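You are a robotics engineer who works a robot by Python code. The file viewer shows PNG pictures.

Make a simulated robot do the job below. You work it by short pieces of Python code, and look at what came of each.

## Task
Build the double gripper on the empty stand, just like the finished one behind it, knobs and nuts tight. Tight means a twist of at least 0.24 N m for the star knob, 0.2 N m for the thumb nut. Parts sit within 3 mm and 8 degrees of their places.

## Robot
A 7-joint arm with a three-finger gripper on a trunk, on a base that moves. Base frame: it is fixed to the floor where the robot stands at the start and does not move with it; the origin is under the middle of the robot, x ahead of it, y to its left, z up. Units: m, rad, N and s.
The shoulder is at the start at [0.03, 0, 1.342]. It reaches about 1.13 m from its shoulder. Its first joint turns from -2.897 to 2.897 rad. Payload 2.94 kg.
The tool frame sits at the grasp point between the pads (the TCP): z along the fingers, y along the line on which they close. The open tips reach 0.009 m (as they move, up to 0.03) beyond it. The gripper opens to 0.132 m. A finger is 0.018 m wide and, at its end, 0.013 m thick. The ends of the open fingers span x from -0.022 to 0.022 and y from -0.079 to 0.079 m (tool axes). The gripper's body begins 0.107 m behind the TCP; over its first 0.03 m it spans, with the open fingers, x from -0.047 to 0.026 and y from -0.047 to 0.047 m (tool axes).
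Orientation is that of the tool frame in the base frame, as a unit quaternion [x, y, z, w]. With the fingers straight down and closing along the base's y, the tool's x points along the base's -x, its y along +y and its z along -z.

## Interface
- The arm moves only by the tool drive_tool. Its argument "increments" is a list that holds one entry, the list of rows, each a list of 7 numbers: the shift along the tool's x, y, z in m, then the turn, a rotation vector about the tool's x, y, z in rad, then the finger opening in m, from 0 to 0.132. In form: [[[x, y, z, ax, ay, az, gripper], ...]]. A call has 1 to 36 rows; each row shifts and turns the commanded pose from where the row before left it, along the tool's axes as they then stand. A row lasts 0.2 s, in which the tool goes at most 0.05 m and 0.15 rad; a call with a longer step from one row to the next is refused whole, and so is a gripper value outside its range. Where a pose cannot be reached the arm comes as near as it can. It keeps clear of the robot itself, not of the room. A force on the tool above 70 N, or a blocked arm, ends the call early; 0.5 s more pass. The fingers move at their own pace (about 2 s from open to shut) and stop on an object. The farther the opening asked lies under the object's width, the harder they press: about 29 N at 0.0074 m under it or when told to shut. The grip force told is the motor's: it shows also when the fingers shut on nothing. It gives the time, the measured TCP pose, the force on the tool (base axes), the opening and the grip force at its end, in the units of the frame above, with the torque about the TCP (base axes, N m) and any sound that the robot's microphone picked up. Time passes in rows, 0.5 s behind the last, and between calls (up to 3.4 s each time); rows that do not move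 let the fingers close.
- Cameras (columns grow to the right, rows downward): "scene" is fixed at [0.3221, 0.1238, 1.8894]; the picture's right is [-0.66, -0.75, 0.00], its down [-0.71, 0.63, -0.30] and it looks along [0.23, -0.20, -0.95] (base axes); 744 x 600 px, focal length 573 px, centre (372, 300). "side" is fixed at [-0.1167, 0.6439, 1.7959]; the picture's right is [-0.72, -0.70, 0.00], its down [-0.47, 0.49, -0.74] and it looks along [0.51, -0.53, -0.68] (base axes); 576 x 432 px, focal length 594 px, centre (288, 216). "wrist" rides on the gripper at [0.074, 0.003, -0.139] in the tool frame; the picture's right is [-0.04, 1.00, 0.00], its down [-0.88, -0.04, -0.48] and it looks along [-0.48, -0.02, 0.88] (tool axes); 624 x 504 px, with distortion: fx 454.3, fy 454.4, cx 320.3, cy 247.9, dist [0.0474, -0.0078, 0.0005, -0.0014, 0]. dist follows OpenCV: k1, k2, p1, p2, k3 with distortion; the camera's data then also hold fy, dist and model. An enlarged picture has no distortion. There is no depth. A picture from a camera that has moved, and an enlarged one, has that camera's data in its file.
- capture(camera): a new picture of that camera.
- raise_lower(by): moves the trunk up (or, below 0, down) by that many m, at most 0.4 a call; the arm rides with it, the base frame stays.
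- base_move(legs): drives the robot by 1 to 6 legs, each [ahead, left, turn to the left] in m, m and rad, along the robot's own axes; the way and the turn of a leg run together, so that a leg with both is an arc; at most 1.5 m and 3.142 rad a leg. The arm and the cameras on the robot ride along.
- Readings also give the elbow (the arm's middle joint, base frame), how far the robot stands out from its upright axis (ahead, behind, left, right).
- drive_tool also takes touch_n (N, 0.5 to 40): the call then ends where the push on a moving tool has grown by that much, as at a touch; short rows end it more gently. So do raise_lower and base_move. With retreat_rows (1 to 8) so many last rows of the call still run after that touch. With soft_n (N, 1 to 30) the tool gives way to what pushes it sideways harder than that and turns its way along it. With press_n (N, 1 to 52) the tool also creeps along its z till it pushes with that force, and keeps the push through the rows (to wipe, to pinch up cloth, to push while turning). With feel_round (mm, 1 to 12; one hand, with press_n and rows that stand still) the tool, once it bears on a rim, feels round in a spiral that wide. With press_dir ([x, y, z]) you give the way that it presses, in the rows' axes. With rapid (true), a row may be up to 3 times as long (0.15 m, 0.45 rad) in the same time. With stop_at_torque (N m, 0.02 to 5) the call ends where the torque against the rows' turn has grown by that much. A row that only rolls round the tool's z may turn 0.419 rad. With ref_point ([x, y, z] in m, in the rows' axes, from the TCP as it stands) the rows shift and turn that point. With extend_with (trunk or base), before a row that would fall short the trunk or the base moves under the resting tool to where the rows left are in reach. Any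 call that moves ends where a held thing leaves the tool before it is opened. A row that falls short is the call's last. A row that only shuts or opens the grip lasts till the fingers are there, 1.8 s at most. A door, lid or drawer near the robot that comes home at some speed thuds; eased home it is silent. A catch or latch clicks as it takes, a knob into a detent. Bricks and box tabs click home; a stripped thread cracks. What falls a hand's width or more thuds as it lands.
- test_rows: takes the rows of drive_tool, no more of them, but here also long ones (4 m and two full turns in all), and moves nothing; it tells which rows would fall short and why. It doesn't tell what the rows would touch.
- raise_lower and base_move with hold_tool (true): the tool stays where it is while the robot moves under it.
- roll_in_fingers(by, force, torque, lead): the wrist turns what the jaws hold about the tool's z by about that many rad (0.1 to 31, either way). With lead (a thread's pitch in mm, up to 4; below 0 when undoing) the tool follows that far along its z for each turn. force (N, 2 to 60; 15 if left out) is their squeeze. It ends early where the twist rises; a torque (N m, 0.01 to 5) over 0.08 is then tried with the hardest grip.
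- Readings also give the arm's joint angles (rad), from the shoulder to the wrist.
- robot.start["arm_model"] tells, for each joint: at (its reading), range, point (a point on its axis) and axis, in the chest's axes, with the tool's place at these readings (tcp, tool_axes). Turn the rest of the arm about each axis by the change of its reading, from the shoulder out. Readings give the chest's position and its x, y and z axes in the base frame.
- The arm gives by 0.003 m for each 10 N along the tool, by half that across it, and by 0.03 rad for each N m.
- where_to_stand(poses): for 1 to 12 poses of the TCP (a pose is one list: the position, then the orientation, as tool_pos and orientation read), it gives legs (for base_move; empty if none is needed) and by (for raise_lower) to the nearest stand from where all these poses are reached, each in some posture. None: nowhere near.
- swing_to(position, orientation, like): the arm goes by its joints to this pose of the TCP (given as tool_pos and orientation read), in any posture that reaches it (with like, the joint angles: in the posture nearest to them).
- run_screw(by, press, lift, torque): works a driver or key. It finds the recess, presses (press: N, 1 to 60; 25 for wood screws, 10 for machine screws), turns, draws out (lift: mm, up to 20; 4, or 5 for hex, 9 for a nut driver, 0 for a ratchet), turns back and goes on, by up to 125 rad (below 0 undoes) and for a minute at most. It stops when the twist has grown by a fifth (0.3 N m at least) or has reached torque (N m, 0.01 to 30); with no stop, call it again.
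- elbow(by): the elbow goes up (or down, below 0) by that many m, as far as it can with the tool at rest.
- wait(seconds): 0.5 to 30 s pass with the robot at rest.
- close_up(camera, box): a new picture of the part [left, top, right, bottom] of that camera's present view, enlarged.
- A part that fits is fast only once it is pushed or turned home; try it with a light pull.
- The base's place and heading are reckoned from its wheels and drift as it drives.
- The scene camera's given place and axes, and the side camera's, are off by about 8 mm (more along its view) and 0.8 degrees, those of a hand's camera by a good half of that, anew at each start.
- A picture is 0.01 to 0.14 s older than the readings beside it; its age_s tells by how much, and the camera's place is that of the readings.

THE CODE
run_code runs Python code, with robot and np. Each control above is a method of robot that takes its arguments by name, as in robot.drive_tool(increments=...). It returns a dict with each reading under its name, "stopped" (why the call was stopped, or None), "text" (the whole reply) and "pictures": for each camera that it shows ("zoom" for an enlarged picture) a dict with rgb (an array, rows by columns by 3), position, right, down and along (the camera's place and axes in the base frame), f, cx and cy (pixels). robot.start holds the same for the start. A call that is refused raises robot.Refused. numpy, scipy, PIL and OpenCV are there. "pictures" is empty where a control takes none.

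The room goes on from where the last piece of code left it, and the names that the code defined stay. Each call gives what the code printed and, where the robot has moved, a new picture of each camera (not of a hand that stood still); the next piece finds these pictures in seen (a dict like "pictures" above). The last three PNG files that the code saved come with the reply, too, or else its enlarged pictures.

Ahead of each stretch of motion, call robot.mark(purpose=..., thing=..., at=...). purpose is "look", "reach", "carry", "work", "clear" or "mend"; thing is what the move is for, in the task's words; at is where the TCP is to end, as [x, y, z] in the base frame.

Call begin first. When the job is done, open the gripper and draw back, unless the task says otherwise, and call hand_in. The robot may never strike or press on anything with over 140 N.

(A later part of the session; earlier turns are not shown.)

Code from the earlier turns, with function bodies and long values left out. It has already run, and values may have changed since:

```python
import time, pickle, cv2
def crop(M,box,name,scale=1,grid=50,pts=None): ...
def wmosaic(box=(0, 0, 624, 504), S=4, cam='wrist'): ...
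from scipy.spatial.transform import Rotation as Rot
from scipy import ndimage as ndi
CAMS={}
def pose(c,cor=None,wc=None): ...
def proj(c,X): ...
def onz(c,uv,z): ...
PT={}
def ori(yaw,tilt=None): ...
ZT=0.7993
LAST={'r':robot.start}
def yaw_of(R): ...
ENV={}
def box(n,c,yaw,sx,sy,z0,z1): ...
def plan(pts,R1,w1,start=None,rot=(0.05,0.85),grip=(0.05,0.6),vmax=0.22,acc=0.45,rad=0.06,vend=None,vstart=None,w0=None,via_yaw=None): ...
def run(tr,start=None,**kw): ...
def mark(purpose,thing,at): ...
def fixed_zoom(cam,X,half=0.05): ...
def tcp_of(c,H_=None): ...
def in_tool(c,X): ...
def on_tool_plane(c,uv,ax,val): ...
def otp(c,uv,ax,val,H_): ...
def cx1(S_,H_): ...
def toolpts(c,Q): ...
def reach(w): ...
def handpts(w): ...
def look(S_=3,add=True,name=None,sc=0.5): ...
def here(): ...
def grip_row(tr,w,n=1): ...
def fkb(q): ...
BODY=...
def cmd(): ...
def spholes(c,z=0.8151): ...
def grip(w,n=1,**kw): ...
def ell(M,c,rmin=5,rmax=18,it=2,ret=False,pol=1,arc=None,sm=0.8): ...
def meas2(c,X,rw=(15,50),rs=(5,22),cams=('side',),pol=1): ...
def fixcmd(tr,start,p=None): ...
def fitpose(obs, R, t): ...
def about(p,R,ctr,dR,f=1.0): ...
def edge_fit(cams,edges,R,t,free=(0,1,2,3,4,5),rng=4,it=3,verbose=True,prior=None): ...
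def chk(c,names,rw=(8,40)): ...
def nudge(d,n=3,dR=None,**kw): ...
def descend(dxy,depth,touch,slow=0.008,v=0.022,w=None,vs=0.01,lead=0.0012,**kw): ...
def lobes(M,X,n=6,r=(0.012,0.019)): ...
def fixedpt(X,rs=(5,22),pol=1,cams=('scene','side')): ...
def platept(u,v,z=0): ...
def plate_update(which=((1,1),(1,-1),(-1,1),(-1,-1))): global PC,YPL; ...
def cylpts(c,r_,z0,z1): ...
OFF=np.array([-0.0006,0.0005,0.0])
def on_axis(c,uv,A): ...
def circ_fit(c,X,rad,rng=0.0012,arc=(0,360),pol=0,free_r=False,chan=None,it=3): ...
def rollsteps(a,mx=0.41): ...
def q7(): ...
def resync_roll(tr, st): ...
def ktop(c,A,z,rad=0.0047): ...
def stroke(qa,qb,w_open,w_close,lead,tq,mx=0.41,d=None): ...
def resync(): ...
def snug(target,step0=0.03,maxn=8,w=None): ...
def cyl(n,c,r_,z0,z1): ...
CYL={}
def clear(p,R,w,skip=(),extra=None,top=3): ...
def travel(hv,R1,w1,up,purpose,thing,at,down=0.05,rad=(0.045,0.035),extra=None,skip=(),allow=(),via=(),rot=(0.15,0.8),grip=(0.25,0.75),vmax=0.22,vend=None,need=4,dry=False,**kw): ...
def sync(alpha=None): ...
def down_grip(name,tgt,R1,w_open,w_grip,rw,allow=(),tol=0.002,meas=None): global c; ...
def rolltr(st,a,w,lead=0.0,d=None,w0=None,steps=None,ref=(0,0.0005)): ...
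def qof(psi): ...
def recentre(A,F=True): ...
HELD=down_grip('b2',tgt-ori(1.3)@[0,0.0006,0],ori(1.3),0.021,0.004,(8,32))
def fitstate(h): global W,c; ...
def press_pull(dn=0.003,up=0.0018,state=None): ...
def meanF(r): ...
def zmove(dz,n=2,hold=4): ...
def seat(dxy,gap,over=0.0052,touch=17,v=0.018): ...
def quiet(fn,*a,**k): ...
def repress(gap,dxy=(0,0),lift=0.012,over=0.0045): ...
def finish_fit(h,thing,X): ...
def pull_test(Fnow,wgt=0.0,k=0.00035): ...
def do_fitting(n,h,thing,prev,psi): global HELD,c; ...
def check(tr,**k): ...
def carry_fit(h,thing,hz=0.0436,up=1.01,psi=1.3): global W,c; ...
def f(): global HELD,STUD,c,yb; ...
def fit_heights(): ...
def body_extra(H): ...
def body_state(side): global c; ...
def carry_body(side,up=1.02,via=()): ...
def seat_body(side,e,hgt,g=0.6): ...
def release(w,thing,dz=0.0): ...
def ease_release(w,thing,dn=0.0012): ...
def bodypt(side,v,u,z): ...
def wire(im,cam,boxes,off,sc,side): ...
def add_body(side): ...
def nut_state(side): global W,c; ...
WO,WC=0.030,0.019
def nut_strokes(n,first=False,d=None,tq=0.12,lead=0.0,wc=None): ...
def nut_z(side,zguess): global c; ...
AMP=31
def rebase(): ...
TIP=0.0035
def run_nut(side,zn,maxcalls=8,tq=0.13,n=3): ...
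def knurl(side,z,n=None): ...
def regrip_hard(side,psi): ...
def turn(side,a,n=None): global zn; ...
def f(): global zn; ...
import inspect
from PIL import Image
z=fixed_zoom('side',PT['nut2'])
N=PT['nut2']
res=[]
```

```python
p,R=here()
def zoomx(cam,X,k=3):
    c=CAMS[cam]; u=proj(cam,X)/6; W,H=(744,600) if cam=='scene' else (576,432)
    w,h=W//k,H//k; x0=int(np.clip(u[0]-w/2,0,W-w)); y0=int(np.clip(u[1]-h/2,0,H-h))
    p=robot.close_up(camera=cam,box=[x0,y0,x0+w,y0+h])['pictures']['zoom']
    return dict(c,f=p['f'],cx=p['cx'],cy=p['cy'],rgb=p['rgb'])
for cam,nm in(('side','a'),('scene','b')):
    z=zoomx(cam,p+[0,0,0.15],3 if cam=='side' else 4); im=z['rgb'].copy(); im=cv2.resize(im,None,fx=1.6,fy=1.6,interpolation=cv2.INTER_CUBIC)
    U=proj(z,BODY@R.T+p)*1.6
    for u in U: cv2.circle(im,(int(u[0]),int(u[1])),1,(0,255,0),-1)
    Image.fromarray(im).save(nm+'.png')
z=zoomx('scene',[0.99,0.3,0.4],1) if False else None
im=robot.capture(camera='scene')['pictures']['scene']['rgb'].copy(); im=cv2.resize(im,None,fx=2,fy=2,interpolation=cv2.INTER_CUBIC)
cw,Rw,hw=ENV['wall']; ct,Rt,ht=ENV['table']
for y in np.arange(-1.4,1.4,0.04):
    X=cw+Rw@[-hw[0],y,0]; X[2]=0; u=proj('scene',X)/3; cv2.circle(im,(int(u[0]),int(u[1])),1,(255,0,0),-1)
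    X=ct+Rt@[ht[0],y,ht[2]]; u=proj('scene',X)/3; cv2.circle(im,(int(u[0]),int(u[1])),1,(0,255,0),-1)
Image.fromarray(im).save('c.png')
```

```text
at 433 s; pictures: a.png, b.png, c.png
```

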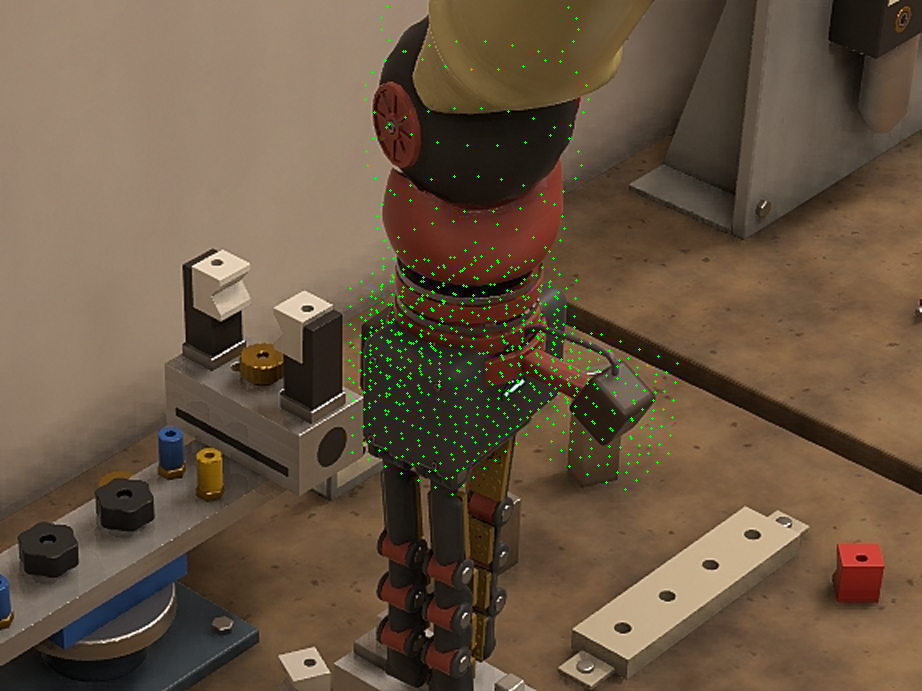

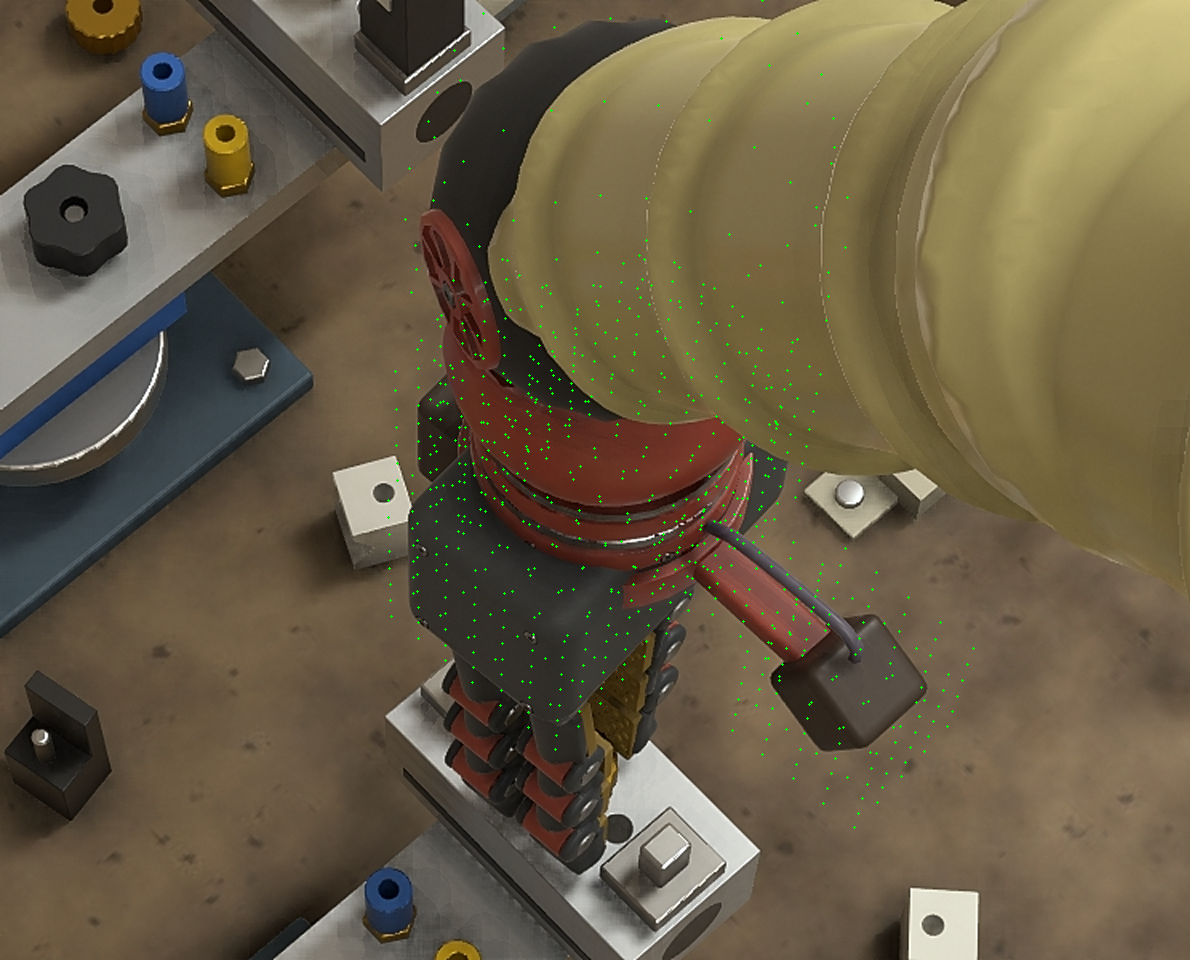

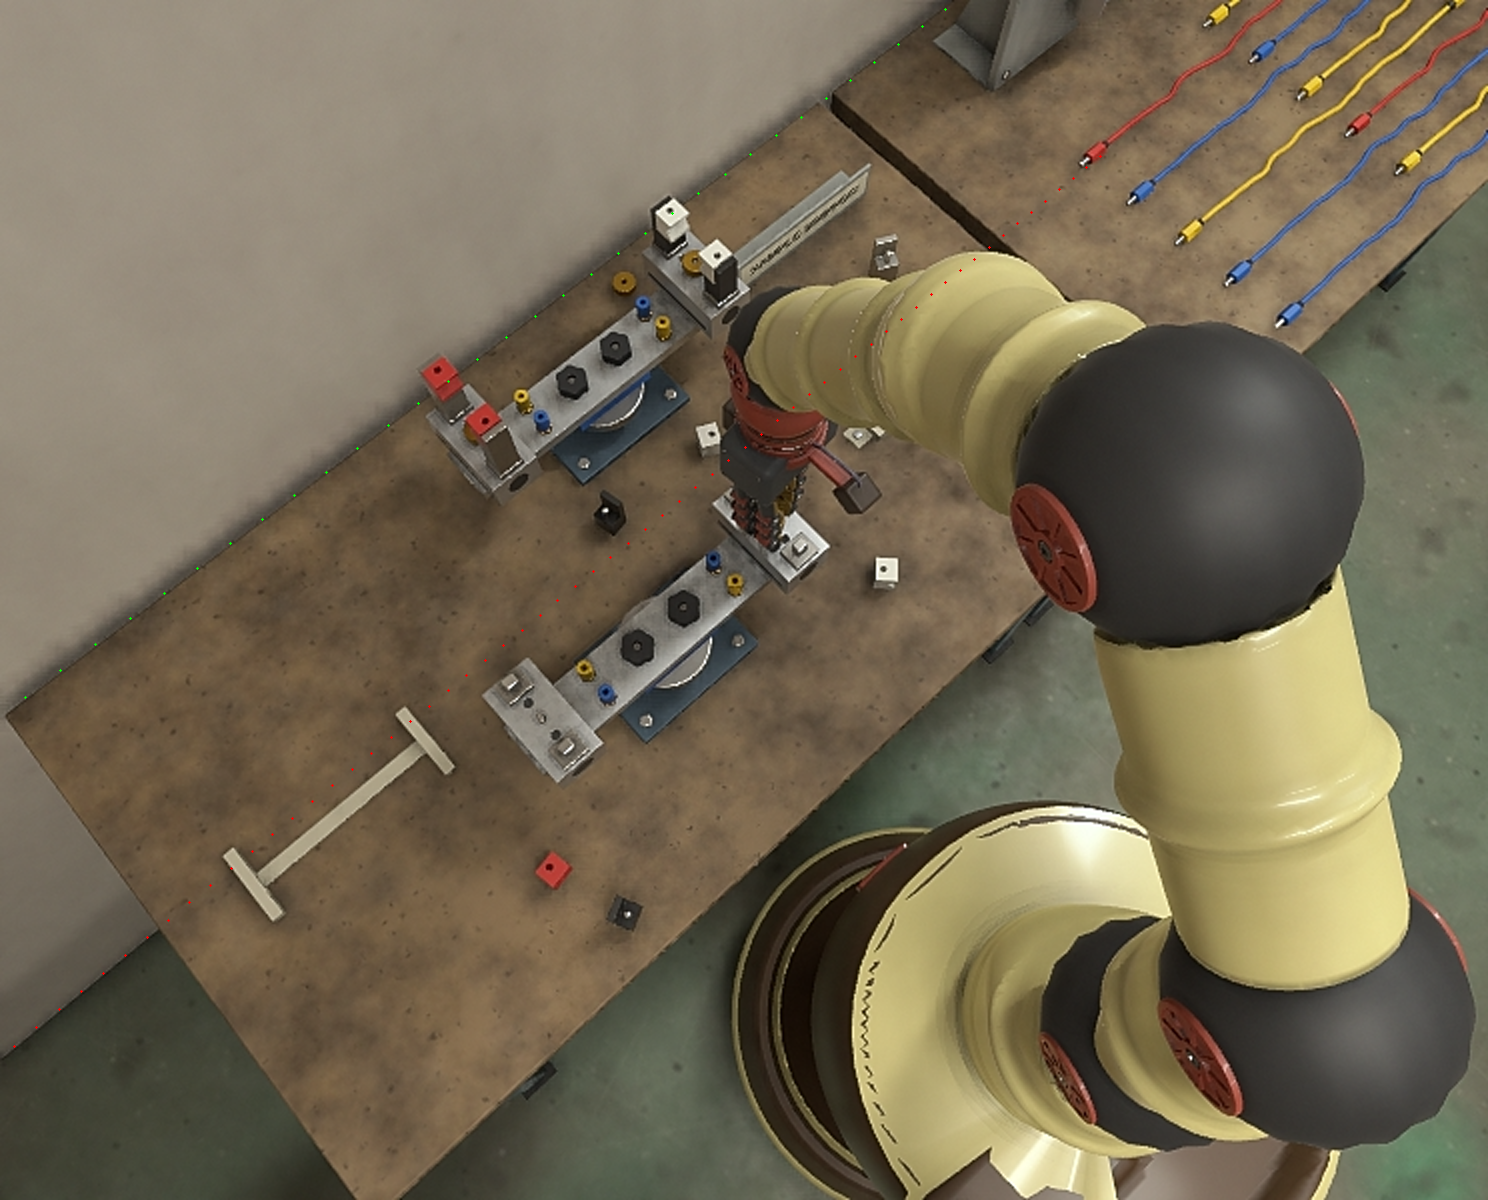

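```python
cw,Rw,hw=ENV['wall']
X0=cw+Rw@[-hw[0],0.95,0]; X0[2]=0
print(proj('scene',X0)/6)
cc=CAMS['scene']; pz=robot.close_up(camera='scene',box=[0,440,124,540])['pictures']['zoom']; z=dict(cc,f=pz['f'],cx=pz['cx'],cy=pz['cy'],rgb=pz['rgb'])
im=z['rgb'].astype(float); g=ndi.gaussian_filter(im[...,0]-im[...,1],1.5)
pts=[]
for u in range(20,440,30):
    col=np.gradient(g[:,u]); v0=int(535-(u/470)*372); lo=max(v0-70,0); v=lo+np.argmin(col[lo:min(v0+60,599)]); X=onz(z,(u+.5,v+.5),0.0); pts.append((u,v)); print(u,v,X.round(3),'wall-frame x',((X-cw)@Rw)[0]+1.09)
crop(z,[0,0,744,600],'a',1,0,pts)
ct,Rt,ht=ENV['table']
z=fixed_zoom('scene',PT['nut2']); im=z['rgb'].astype(float); g=ndi.gaussian_filter(im[...,0]-im[...,2],1.5); pts=[]
for u in range(20,420,40):
    col=np.gradient(g[:,u]); v0=int(490-u*0.76); v=v0-30+np.argmax(col[v0-30:v0+30]); X=onz(z,(u+.5,v+.5),ZT); pts.append((u,v)); print(u,v,X.round(4),'wall-frame x',((X-cw)@Rw)[0]+1.09)
crop(z,[0,0,744,600],'b',1,0,pts)
```

```text
[ 43.5741 493.4046]
20 523 [0.968 1.042 0.   ] wall-frame x 0.9876826092149449
50 497 [0.969 1.025 0.   ] wall-frame x 0.9882666560125631
80 474 [0.968 1.007 0.   ] wall-frame x 0.9875930133038686
110 450 [0.968 0.99  0.   ] wall-frame x 0.9873374971922323
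140 425 [0.969 0.972 0.   ] wall-frame x 0.987502655661856
170 399 [0.97  0.954 0.   ] wall-frame x 0.9880912728651708
200 375 [0.97  0.936 0.   ] wall-frame x 0.987835130187827
230 350 [0.97  0.918 0.   ] wall-frame x 0.9880024556600573
260 325 [0.971 0.9   0.   ] wall-frame x 0.9881705129510072
290 301 [0.971 0.882 0.   ] wall-frame x 0.987912875135348
320 276 [ 0.971  0.863 -0.   ] wall-frame x 0.9880814594383188
350 251 [0.972 0.845 0.   ] wall-frame x 0.9882507858708929
380 226 [ 0.972  0.826 -0.   ] wall-frame x 0.9884208593443033
410 202 [0.972 0.808 0.   ] wall-frame x 0.9881614974342805
20 472 [ 0.9812 -0.1247  0.7993] wall-frame x 0.979883087119018
60 444 [ 0.9809 -0.1428  0.7993] wall-frame x 0.9792631886967982
100 412 [ 0.982  -0.162   0.7993] wall-frame x 0.9799463200469909
140 382 [ 0.9824 -0.1808  0.7993] wall-frame x 0.9799782396793331
180 352 [ 0.9827 -0.1998  0.7993] wall-frame x 0.9800103640162543
220 321 [ 0.9835 -0.2191  0.7993] wall-frame x 0.9803727093332901
260 292 [ 0.9835 -0.2381  0.7993] wall-frame x 0.98007523473145
300 261 [ 0.9842 -0.2577  0.7993] wall-frame x 0.9804401435148886
340 231 [ 0.9846 -0.2771  0.7993] wall-frame x 0.9804741892024591
380 201 [ 0.985  -0.2967  0.7993] wall-frame x 0.9805084568104053
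at 433 s; pictures: a.png, b.png
```

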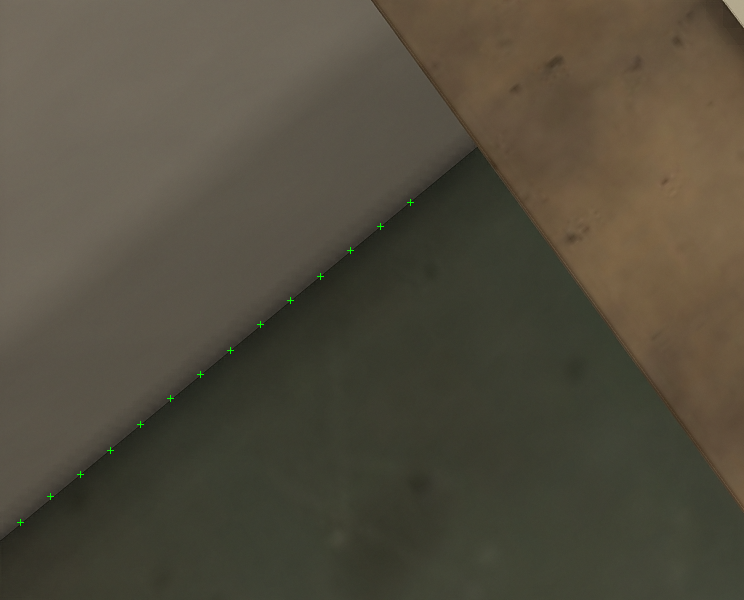

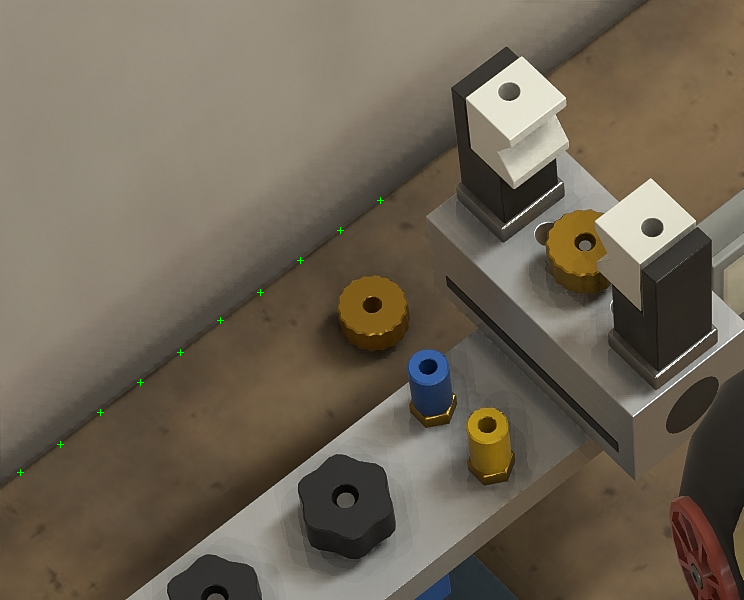

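```python
cw,Rw,hw=ENV['wall']; ENV['wall']=(cw+Rw@[-0.002,0,0],Rw,hw)
box('s_bR',[0.8467,-0.2861],1.2,0.103,0.052,0.879,0.919); box('s_jR',[0.8467,-0.2861],1.2,0.100,0.027,0.919,0.937)
N=PT['nut2']; res=[]
for psi in(-10,-5,0,5,10):
  for tx in np.arange(-12,-3,1.5):
    for ty in np.arange(-7,-1.9,0.75):
        R=ori(psi,[tx,ty,0]); p=N-R[:,2]*0.0209
        ds=[clear(p-R[:,2]*s,R,0.040,skip=('nut2','table'),top=2) for s in(0,0.02,0.04,0.09)]
        d=sorted(sum(ds,[]))
        res.append((d[0][0],d[0][1],psi,tx,ty,d[1],d[-1]))
res.sort(reverse=True)
for tx in np.arange(-12,-3,1.5): print([x for x in res if x[3]==tx][:3])
```

```text
[(11.6, 's_stand', 10, np.float64(-12.0), np.float64(-6.25), (11.9, 's_fR'), (27.7, 's_bR')), (10.9, 'wall', 10, np.float64(-12.0), np.float64(-5.5), (11.7, 's_stand'), (29.1, 's_bR')), (10.4, 'wall', 5, np.float64(-12.0), np.float64(-4.75), (11.9, 'wall'), (28.7, 's_bR'))]
[(10.4, 'wall', 5, np.float64(-10.5), np.float64(-4.75), (11.8, 's_fR'), (28.6, 's_bR')), (9.7, 's_fR', 5, np.float64(-10.5), np.float64(-5.5), (9.9, 's_fR'), (26.6, 's_fR')), (9.3, 'wall', 0, np.float64(-10.5), np.float64(-4.0), (10.3, 's_fR'), (27.4, 's_fR'))]
[(10.5, 'wall', 5, np.float64(-9.0), np.float64(-4.75), (11.4, 's_fR'), (28.3, 's_fR')), (9.4, 'wall', 0, np.float64(-9.0), np.float64(-4.0), (10.1, 's_fR'), (27.2, 's_fR')), (9.2, 's_fR', 5, np.float64(-9.0), np.float64(-5.5), (9.3, 's_fR'), (26.1, 's_fR'))]
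[(9.5, 'wall', 0, np.float64(-7.5), np.float64(-4.0), (10.0, 's_fR'), (27.1, 's_fR')), (9.0, 's_fR', 5, np.float64(-7.5), np.float64(-4.75), (10.6, 'wall'), (28.0, 's_fR')), (8.9, 's_fR', 5, np.float64(-7.5), np.float64(-5.5), (8.9, 's_fR'), (25.8, 's_fR'))]
[(9.6, 'wall', 0, np.float64(-6.0), np.float64(-4.0), (9.9, 's_fR'), (27.0, 's_fR')), (7.8, 'wall', 0, np.float64(-6.0), np.float64(-3.25), (8.9, 'wall'), (29.0, 's_bR')), (7.7, 's_fR', 0, np.float64(-6.0), np.float64(-4.75), (7.8, 's_fR'), (24.8, 's_fR'))]
[(9.3, 's_fR', 0, np.float64(-4.5), np.float64(-4.0), (9.7, 'wall'), (26.8, 's_fR')), (7.9, 'wall', 0, np.float64(-4.5), np.float64(-3.25), (9.0, 'wall'), (28.9, 's_bR')), (7.6, 's_fR', 0, np.float64(-4.5), np.float64(-4.75), (7.6, 's_fR'), (24.6, 's_fR'))]
at 433 s; pictures: none, as the robot has not moved
```

```python
Rn=ori(1.0,[-5.5,-4.1,0]); N=PT['nut2']; tgtN=N-Rn[:,2]*0.0209
print([clear(tgtN-Rn[:,2]*s,Rn,0.040,skip=('nut2',),top=4) for s in(0,0.03,0.06)])
hv=tgtN-Rn[:,2]*0.045-OFF
st=cmd()
tr=plan([np.array([st[0][0],st[0][1],1.005]),np.array([0.88,-0.205,1.005]),hv-Rn[:,2]*0.075+[0,0.012,0],hv],Rn,0.040,start=st,rad=[0.04,0.05,0.04],rot=(0.1,0.6),grip=(0.15,0.5),w0=0.033,vend=(0.06,0.07))
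check(tr,skip=('nutR',),allow=('jawRb','jawRf'),need=6)
quiet(release,0.033,'right thumb nut')
mark('reach','second thumb nut',tgtN); r=run(tr,start=cmd())
c=look(add=False,name='w'); X,rd,ok=circ_fit(c,N,0.0036,rng=0.002,free_r=True); print((X-N)*1000,rd,ok,in_tool(c,X))
```

```text
[[(1.9, 'table'), (10.2, 'wall'), (10.3, 's_fR'), (12.2, 's_jR')], [(10.4, 's_fR'), (12.3, 'wall'), (24.8, 's_stand'), (28.1, 's_bR')], [(14.4, 'wall'), (24.2, 's_fR'), (28.1, 's_bR'), (28.3, 's_jR')]]
rows 17 clear [(11.7, 's_fR', 9), (11.9, 'jawRf', 0), (12.7, 'pegRf', 0), (12.7, 'wall', 16), (13.5, 'jawRb', 0)]
t 434.3 F [0.4, -0.7, 0.4] T [0.01, 0.03, 0.0] w 0.0329 gf 0.1 stop None
t 438.6 p [ 0.9426 -0.2511  0.8784] yaw 0.85 zaxis [ 0.0688 -0.0952 -0.9931] F [0.2, 0.9, -0.8] T [-0.01, 0.02, 0.05] w 0.0396 gf 0.1 stop None
    ["joints allow a turn about the tool's z of: [3.142, -2.793]"]
   map p [ 0.9407 -0.2537  0.8799] yaw 0.84 err mm [ 1.7  1.1 -0.5] rot err mrad [0.9 2.6 0.4] q [0.229, 1.068, 0.26, 0.737, -0.091, 0.983, -0.201] chest z 1.1888
too few features 0
[0.4565 0.3109 0.    ] 0.003540273026937763 0.8111111111111111 [ 0.0013 -0.0006  0.0669]
at 439 s; pictures: scene, wrist, side, w.png
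```

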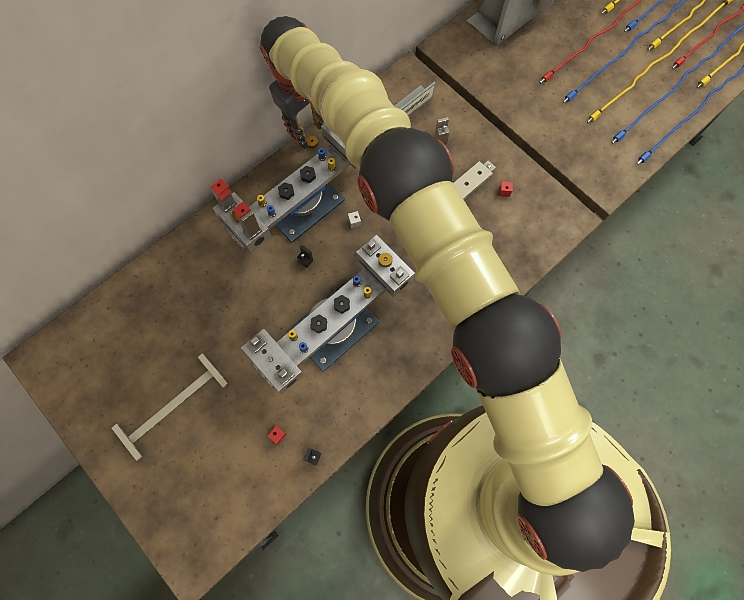

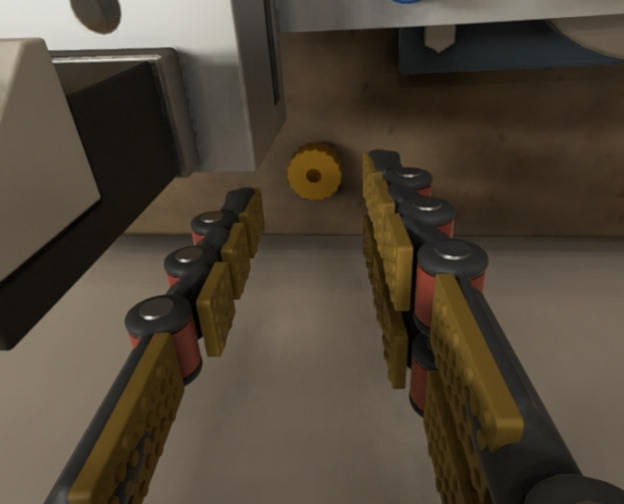

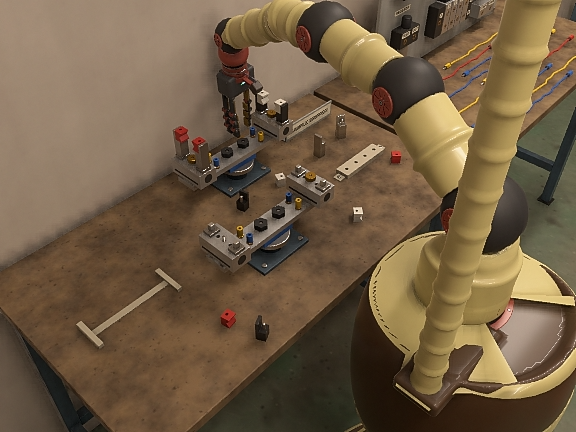

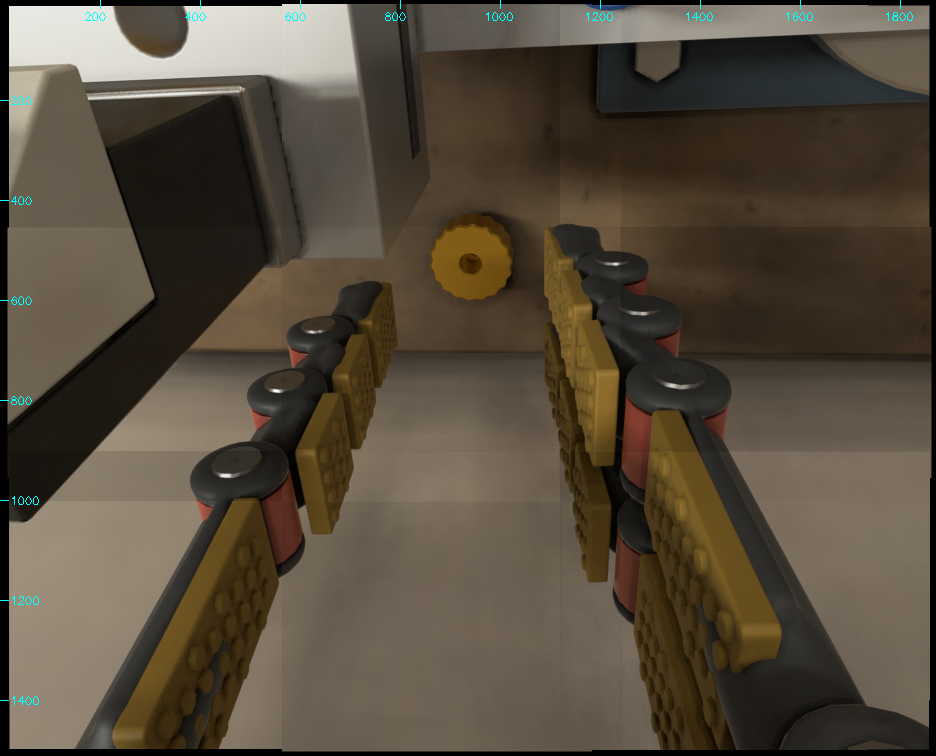

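```python
c_h=c; u_h=proj(c,X); e=in_tool(c,X)-[0,0,0.0235]
st=cmd(); d=st[1]@e; 
tr=plan([st[0]+st[1]@(e*[0.9,0.9,0.35]),st[0]+d],st[1],0.038,start=st,vmax=0.025,acc=0.2,rad=0.005)
p,R=here(); print([clear(q-st[0]+p,Q,w,skip=('nut2',),top=4) for q,Q,w in tr[-1:]])
r=run(tr,start=st,touch_n=4); LAST['tr']=(tr,st)
c=look(add=False,name='w'); X2,rd,ok=circ_fit(c,X,0.0036,rng=0.002,free_r=True); print((X2-N)*1000,rd,ok,in_tool(c,X2))
```

```text
[[(3.1, 'table'), (9.3, 'wall'), (10.8, 's_fR'), (13.5, 's_jR')]]
t 441.0 p [ 0.9426 -0.2554  0.836 ] yaw 0.73 zaxis [ 0.0687 -0.0973 -0.9929] F [0.2, 0.7, -0.8] T [0.0, -0.01, 0.0] w 0.0377 gf 0.0 stop None
    ["joints allow a turn about the tool's z of: [3.142, -2.793]"]
   map p [ 0.9407 -0.258   0.8376] yaw 0.72 err mm [-0.2  1.6  0.3] rot err mrad [-1.1  2.5 -1.7] q [0.232, 1.133, 0.264, 0.703, -0.096, 0.946, -0.199] chest z 1.1888
too few features 0
[-0.6002 -0.5299  0.    ] 0.003669342667678763 0.8222222222222222 [-0.001  -0.0012  0.0236]
at 441 s; pictures: scene, wrist, side, w.png
```

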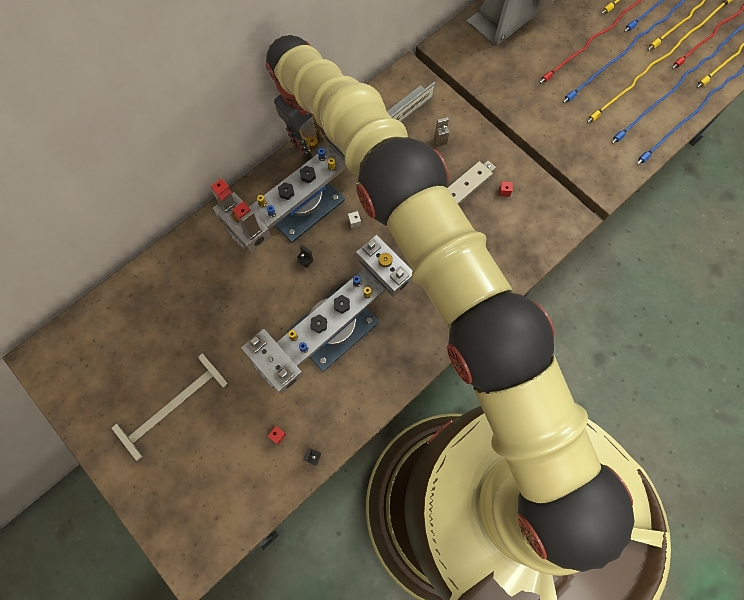

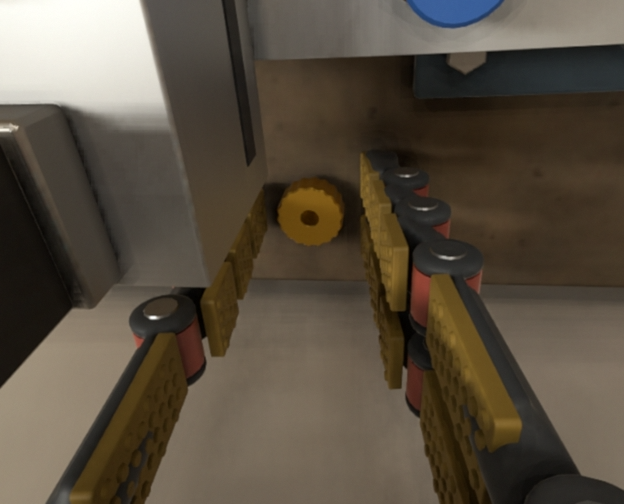

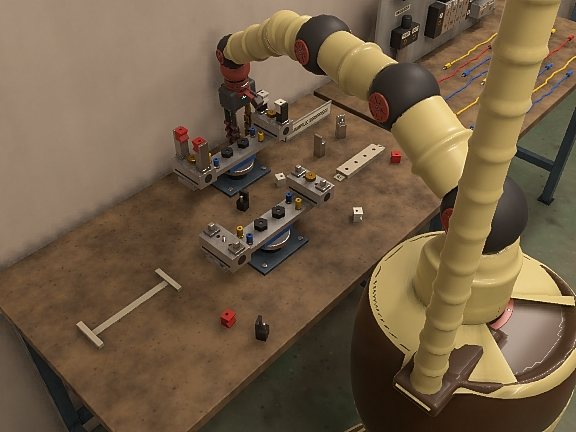

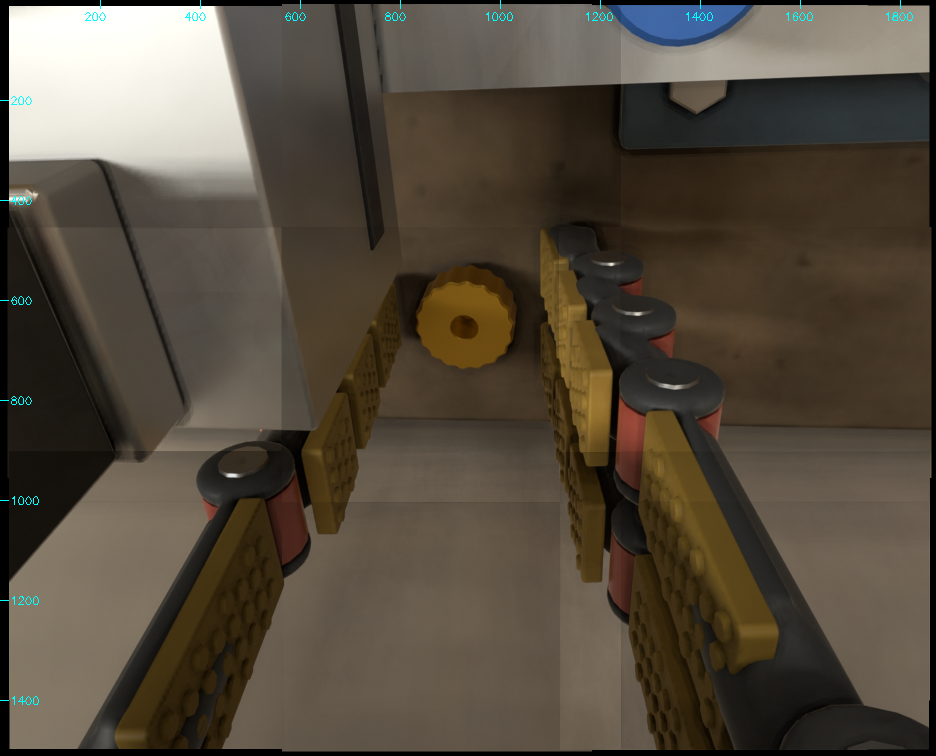

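```python
r=grip(0.019)
c=look(add=False); X3,rd,ok=circ_fit(c,X2,0.0036,rng=0.002,free_r=True); print((X3-N)*1000,rd,ok,in_tool(c,X3))
u=proj(c,X3); crop(c,[u[0]-250,u[1]-250,u[0]+250,u[1]+250],'w',2,100)
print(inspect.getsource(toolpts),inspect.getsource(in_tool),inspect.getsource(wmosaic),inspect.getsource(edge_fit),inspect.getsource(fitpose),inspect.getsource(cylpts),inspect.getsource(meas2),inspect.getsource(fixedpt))
```

```text
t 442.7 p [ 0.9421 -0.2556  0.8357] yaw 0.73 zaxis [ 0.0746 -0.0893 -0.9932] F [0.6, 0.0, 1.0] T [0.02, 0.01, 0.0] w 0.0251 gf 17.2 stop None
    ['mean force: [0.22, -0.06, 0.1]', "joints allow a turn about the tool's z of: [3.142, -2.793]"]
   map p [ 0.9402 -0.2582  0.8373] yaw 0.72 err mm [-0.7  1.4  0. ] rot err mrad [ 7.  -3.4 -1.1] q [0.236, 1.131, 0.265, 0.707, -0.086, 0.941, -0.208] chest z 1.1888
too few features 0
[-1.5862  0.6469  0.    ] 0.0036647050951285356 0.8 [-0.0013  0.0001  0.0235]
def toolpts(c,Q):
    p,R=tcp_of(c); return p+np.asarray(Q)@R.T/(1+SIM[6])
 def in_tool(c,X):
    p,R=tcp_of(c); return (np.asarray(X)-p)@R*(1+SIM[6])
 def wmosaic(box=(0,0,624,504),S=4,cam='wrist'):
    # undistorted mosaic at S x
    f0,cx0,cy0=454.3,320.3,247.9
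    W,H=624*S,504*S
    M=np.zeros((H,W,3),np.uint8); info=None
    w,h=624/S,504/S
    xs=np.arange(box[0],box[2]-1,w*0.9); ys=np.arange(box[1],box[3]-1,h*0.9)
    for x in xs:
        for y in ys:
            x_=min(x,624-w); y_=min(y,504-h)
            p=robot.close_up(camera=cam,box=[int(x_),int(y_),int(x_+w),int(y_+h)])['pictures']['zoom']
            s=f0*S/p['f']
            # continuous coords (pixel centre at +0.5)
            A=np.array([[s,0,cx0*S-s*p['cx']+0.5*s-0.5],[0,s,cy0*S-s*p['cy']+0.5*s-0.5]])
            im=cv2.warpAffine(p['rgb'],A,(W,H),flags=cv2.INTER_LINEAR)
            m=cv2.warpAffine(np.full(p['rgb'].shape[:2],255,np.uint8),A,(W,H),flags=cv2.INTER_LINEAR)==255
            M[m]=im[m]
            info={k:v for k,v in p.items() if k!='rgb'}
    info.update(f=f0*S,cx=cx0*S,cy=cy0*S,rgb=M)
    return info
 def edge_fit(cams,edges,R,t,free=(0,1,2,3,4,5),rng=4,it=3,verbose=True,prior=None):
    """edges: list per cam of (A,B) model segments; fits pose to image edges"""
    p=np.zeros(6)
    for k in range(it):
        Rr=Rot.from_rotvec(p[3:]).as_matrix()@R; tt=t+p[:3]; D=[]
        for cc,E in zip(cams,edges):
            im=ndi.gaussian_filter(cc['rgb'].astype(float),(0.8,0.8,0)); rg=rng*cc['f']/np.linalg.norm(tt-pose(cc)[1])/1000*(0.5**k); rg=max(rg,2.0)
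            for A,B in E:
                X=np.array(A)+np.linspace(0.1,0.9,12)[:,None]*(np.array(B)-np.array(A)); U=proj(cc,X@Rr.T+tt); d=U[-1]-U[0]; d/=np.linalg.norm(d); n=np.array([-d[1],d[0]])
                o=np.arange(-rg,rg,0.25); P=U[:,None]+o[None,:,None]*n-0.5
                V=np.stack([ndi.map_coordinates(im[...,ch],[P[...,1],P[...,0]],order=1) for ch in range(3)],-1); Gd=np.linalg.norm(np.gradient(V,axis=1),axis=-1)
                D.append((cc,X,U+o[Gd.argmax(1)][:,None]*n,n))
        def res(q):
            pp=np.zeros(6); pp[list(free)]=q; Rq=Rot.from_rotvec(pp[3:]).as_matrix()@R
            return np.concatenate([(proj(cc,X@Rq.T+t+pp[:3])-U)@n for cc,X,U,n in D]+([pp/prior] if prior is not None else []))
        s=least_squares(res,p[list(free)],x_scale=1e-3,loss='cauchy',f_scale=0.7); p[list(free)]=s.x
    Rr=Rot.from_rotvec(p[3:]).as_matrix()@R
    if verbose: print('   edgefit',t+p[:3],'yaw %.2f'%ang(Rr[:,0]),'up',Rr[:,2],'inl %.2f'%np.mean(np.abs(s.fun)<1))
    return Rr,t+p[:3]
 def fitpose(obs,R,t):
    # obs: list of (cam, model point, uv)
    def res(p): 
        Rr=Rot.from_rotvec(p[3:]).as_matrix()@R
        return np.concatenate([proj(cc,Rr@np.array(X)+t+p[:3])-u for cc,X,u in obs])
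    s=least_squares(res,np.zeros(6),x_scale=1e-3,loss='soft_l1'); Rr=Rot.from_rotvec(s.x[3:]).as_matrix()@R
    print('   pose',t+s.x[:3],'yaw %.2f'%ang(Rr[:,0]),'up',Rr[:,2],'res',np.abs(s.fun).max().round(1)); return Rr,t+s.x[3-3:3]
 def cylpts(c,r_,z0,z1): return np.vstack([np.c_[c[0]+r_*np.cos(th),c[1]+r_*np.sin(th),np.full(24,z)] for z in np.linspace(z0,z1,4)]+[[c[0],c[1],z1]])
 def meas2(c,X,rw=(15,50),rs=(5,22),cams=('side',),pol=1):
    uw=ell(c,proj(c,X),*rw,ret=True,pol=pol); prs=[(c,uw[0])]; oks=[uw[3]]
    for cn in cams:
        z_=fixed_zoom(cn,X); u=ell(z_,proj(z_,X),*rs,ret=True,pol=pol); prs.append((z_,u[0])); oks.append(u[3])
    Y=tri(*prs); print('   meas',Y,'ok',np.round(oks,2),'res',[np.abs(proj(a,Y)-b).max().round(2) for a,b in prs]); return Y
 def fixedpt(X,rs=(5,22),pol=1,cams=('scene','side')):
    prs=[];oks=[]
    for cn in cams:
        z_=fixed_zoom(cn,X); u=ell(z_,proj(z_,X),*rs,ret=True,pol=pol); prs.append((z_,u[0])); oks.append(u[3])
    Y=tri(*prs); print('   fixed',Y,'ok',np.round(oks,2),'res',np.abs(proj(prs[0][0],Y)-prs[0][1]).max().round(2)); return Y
at 443 s; pictures: scene, wrist, side, none.png, w.png
```

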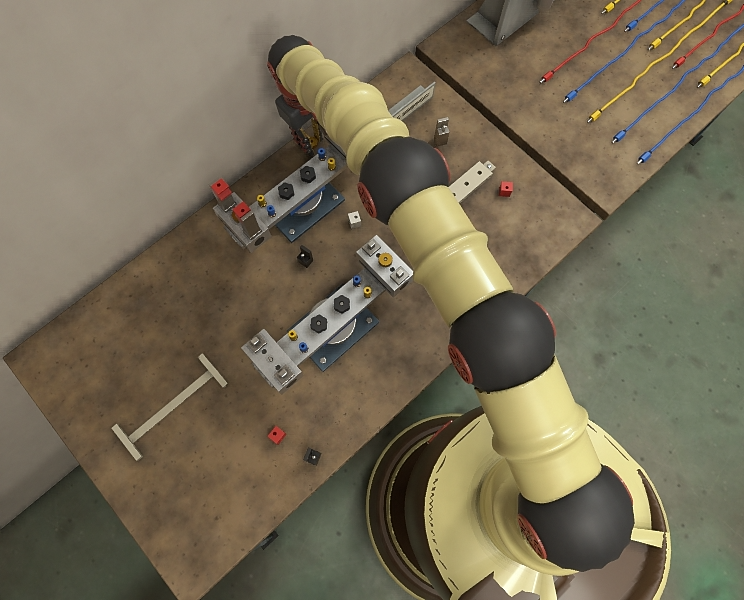

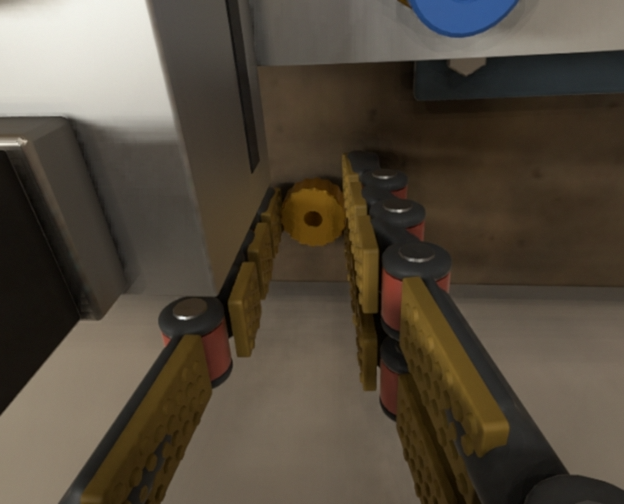

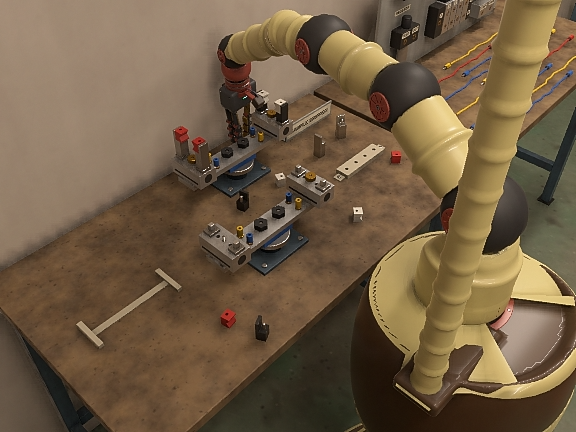

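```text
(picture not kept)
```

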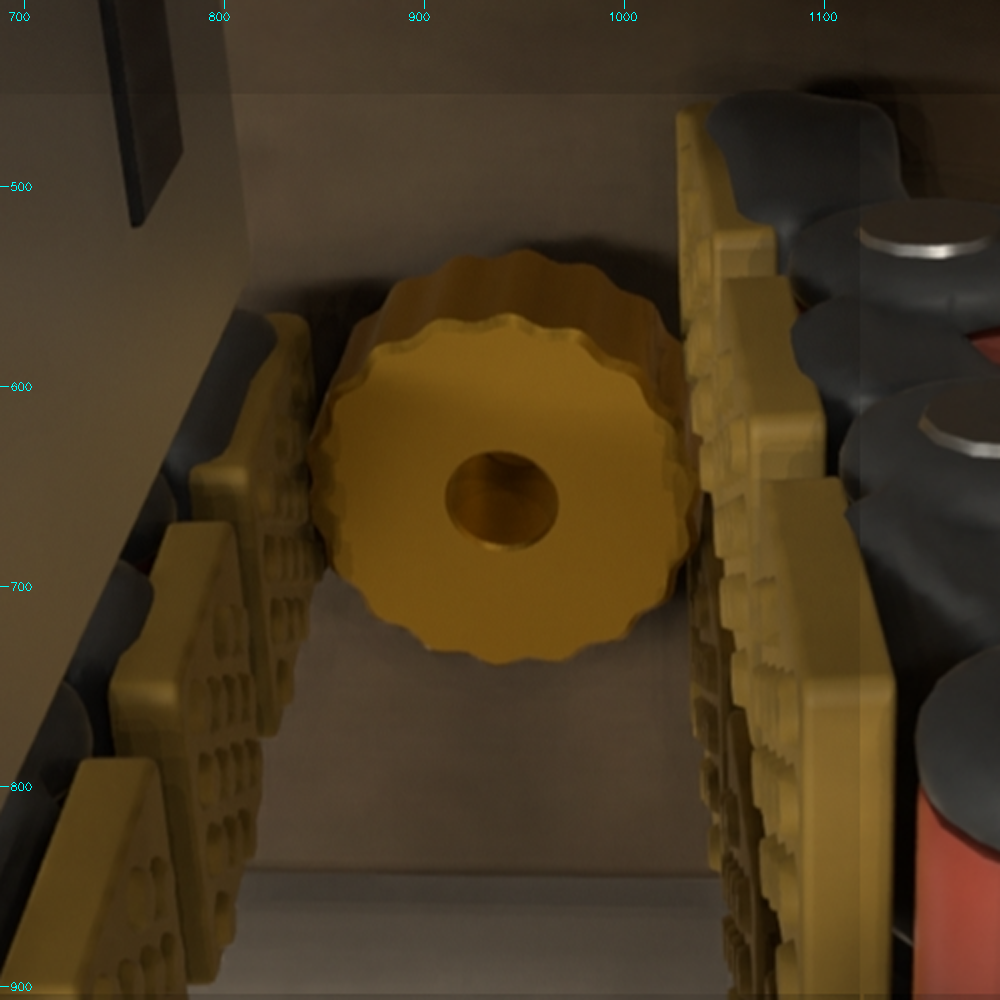

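```python
def nut_model(X,Rm,ph,h,r0=0.01235,a=0.00035,n=360):
    t=np.linspace(0,2*np.pi,n,endpoint=False); r_=r0+a*np.cos(18*(t-ph))
    P=np.c_[r_*np.cos(t),r_*np.sin(t),0*t]; return t,X+(P-[0,0,0.0005])@Rm.T,X+(P-[0,0,h])@Rm.T
def sil(c,X,angs,r0=0.009,r1=0.021):
    """outer silhouette of the brass nut along image rays from its top centre"""
    im=ndi.gaussian_filter(c['rgb'].astype(float),(0.8,0.8,0)); g=(im[...,0]-im[...,2])/(im[...,0]+im[...,2]+12)
    u0=proj(c,X); s=c['f']/((X-pose(c)[1])@np.array(c['along'])) if 'along' in c else None
    rs=np.arange(r0*s,r1*s,0.25); out=[]
    for a in np.radians(angs):
        d=np.array([np.cos(a),np.sin(a)]); P=u0+rs[:,None]*d-0.5; v=ndi.map_coordinates(g,[P[:,1],P[:,0]],order=1)
        out.append(u0+rs[np.argmin(np.gradient(v))]*d)
    return np.array(out)
print(c.keys()); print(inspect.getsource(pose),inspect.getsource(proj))
```

```text
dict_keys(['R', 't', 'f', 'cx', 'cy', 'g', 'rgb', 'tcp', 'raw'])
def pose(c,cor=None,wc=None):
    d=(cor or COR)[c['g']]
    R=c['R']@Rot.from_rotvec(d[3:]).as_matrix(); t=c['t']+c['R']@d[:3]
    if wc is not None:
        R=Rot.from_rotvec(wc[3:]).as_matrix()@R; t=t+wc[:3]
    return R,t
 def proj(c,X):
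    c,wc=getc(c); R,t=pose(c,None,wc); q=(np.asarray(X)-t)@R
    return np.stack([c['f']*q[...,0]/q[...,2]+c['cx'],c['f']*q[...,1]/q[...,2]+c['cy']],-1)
at 443 s; pictures: none, as the robot has not moved
```

```python
def nut_fit(c,X,Rm,h=None,name=None):
    im=ndi.gaussian_filter(c['rgb'].astype(float),(0.9,0.9,0)); G=np.sqrt(sum(ndi.sobel(im[...,k],0)**2+ndi.sobel(im[...,k],1)**2 for k in range(3)))
    Gs=[ndi.gaussian_filter(np.sqrt(G),s) for s in(2.5,1.0)]
    p,R=tcp_of(c); y0=np.radians(yaw_of(R))
    from scipy.optimize import minimize
    def pts(q):
        Rq=Rot.from_rotvec([q[0]*0.01,q[1]*0.01,0]).as_matrix()@Rm; Xq=X+np.array([q[2],q[3],0])*1e-4
        t,T,B=nut_model(Xq,Rq,q[4]*0.01,(h or q[5]*1e-4),r0=q[6]*1e-4)
        cs=np.cos(t-y0); return proj(c,T[cs>0.3]),proj(c,T[cs<-0.45]),proj(c,B[cs<-0.6]),Rq,Xq
    def cost(q,g):
        a,b,d,_,_=pts(q); return -sum(w*ndi.map_coordinates(g,[U[:,1]-.5,U[:,0]-.5],order=1).mean() for U,w in((a,1),(b,0.6),(d,1.5)))
    best=min(([tx,0,0,0,ph,hh,123.5] for ph in np.arange(0,35,3.) for tx in(-9,-6,-3,0,3,6,9) for hh in(80,90,100,110)),key=lambda q:cost(q,Gs[1]))
    q=np.array(best,float)
    for g in Gs[1:]:
        fr=[0,2,3,4,6]+([1] if h else [5])
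        def f(v): qq=q.copy(); qq[fr]=v; return cost(qq,g)
        s=minimize(f,q[fr],method='Powell'); q[fr]=s.x
    a,b,d,Rq,Xq=pts(q)
    if name: u=proj(c,X); crop(c,[u[0]-150,u[1]-150,u[0]+150,u[1]+150],name,3,0,np.vstack([a,b,d])[::6])
    print('   nut tilt deg',np.degrees(Rot.from_matrix(Rq).as_rotvec()).round(1),'h %.1f r0 %.2f'%(q[5]/10 if not h else h*1000,q[6]/10),'axis in tool',(R.T@Rq[:,2]).round(3)); return Rq,Xq,q
Rq,Xq,q=nut_fit(c,X3,np.eye(3),name='a')
Rq_,Xq_,q_=nut_fit(c_h,X,np.eye(3),name='b')
```

```text
nut tilt deg [-0.1  0.   0. ] h 10.3 r0 12.64 axis in tool [-0.07  -0.09  -0.994]
   nut tilt deg [0.2 0.  0. ] h 10.4 r0 12.61 axis in tool [-0.065 -0.101 -0.993]
at 443 s; pictures: a.png, b.png
```

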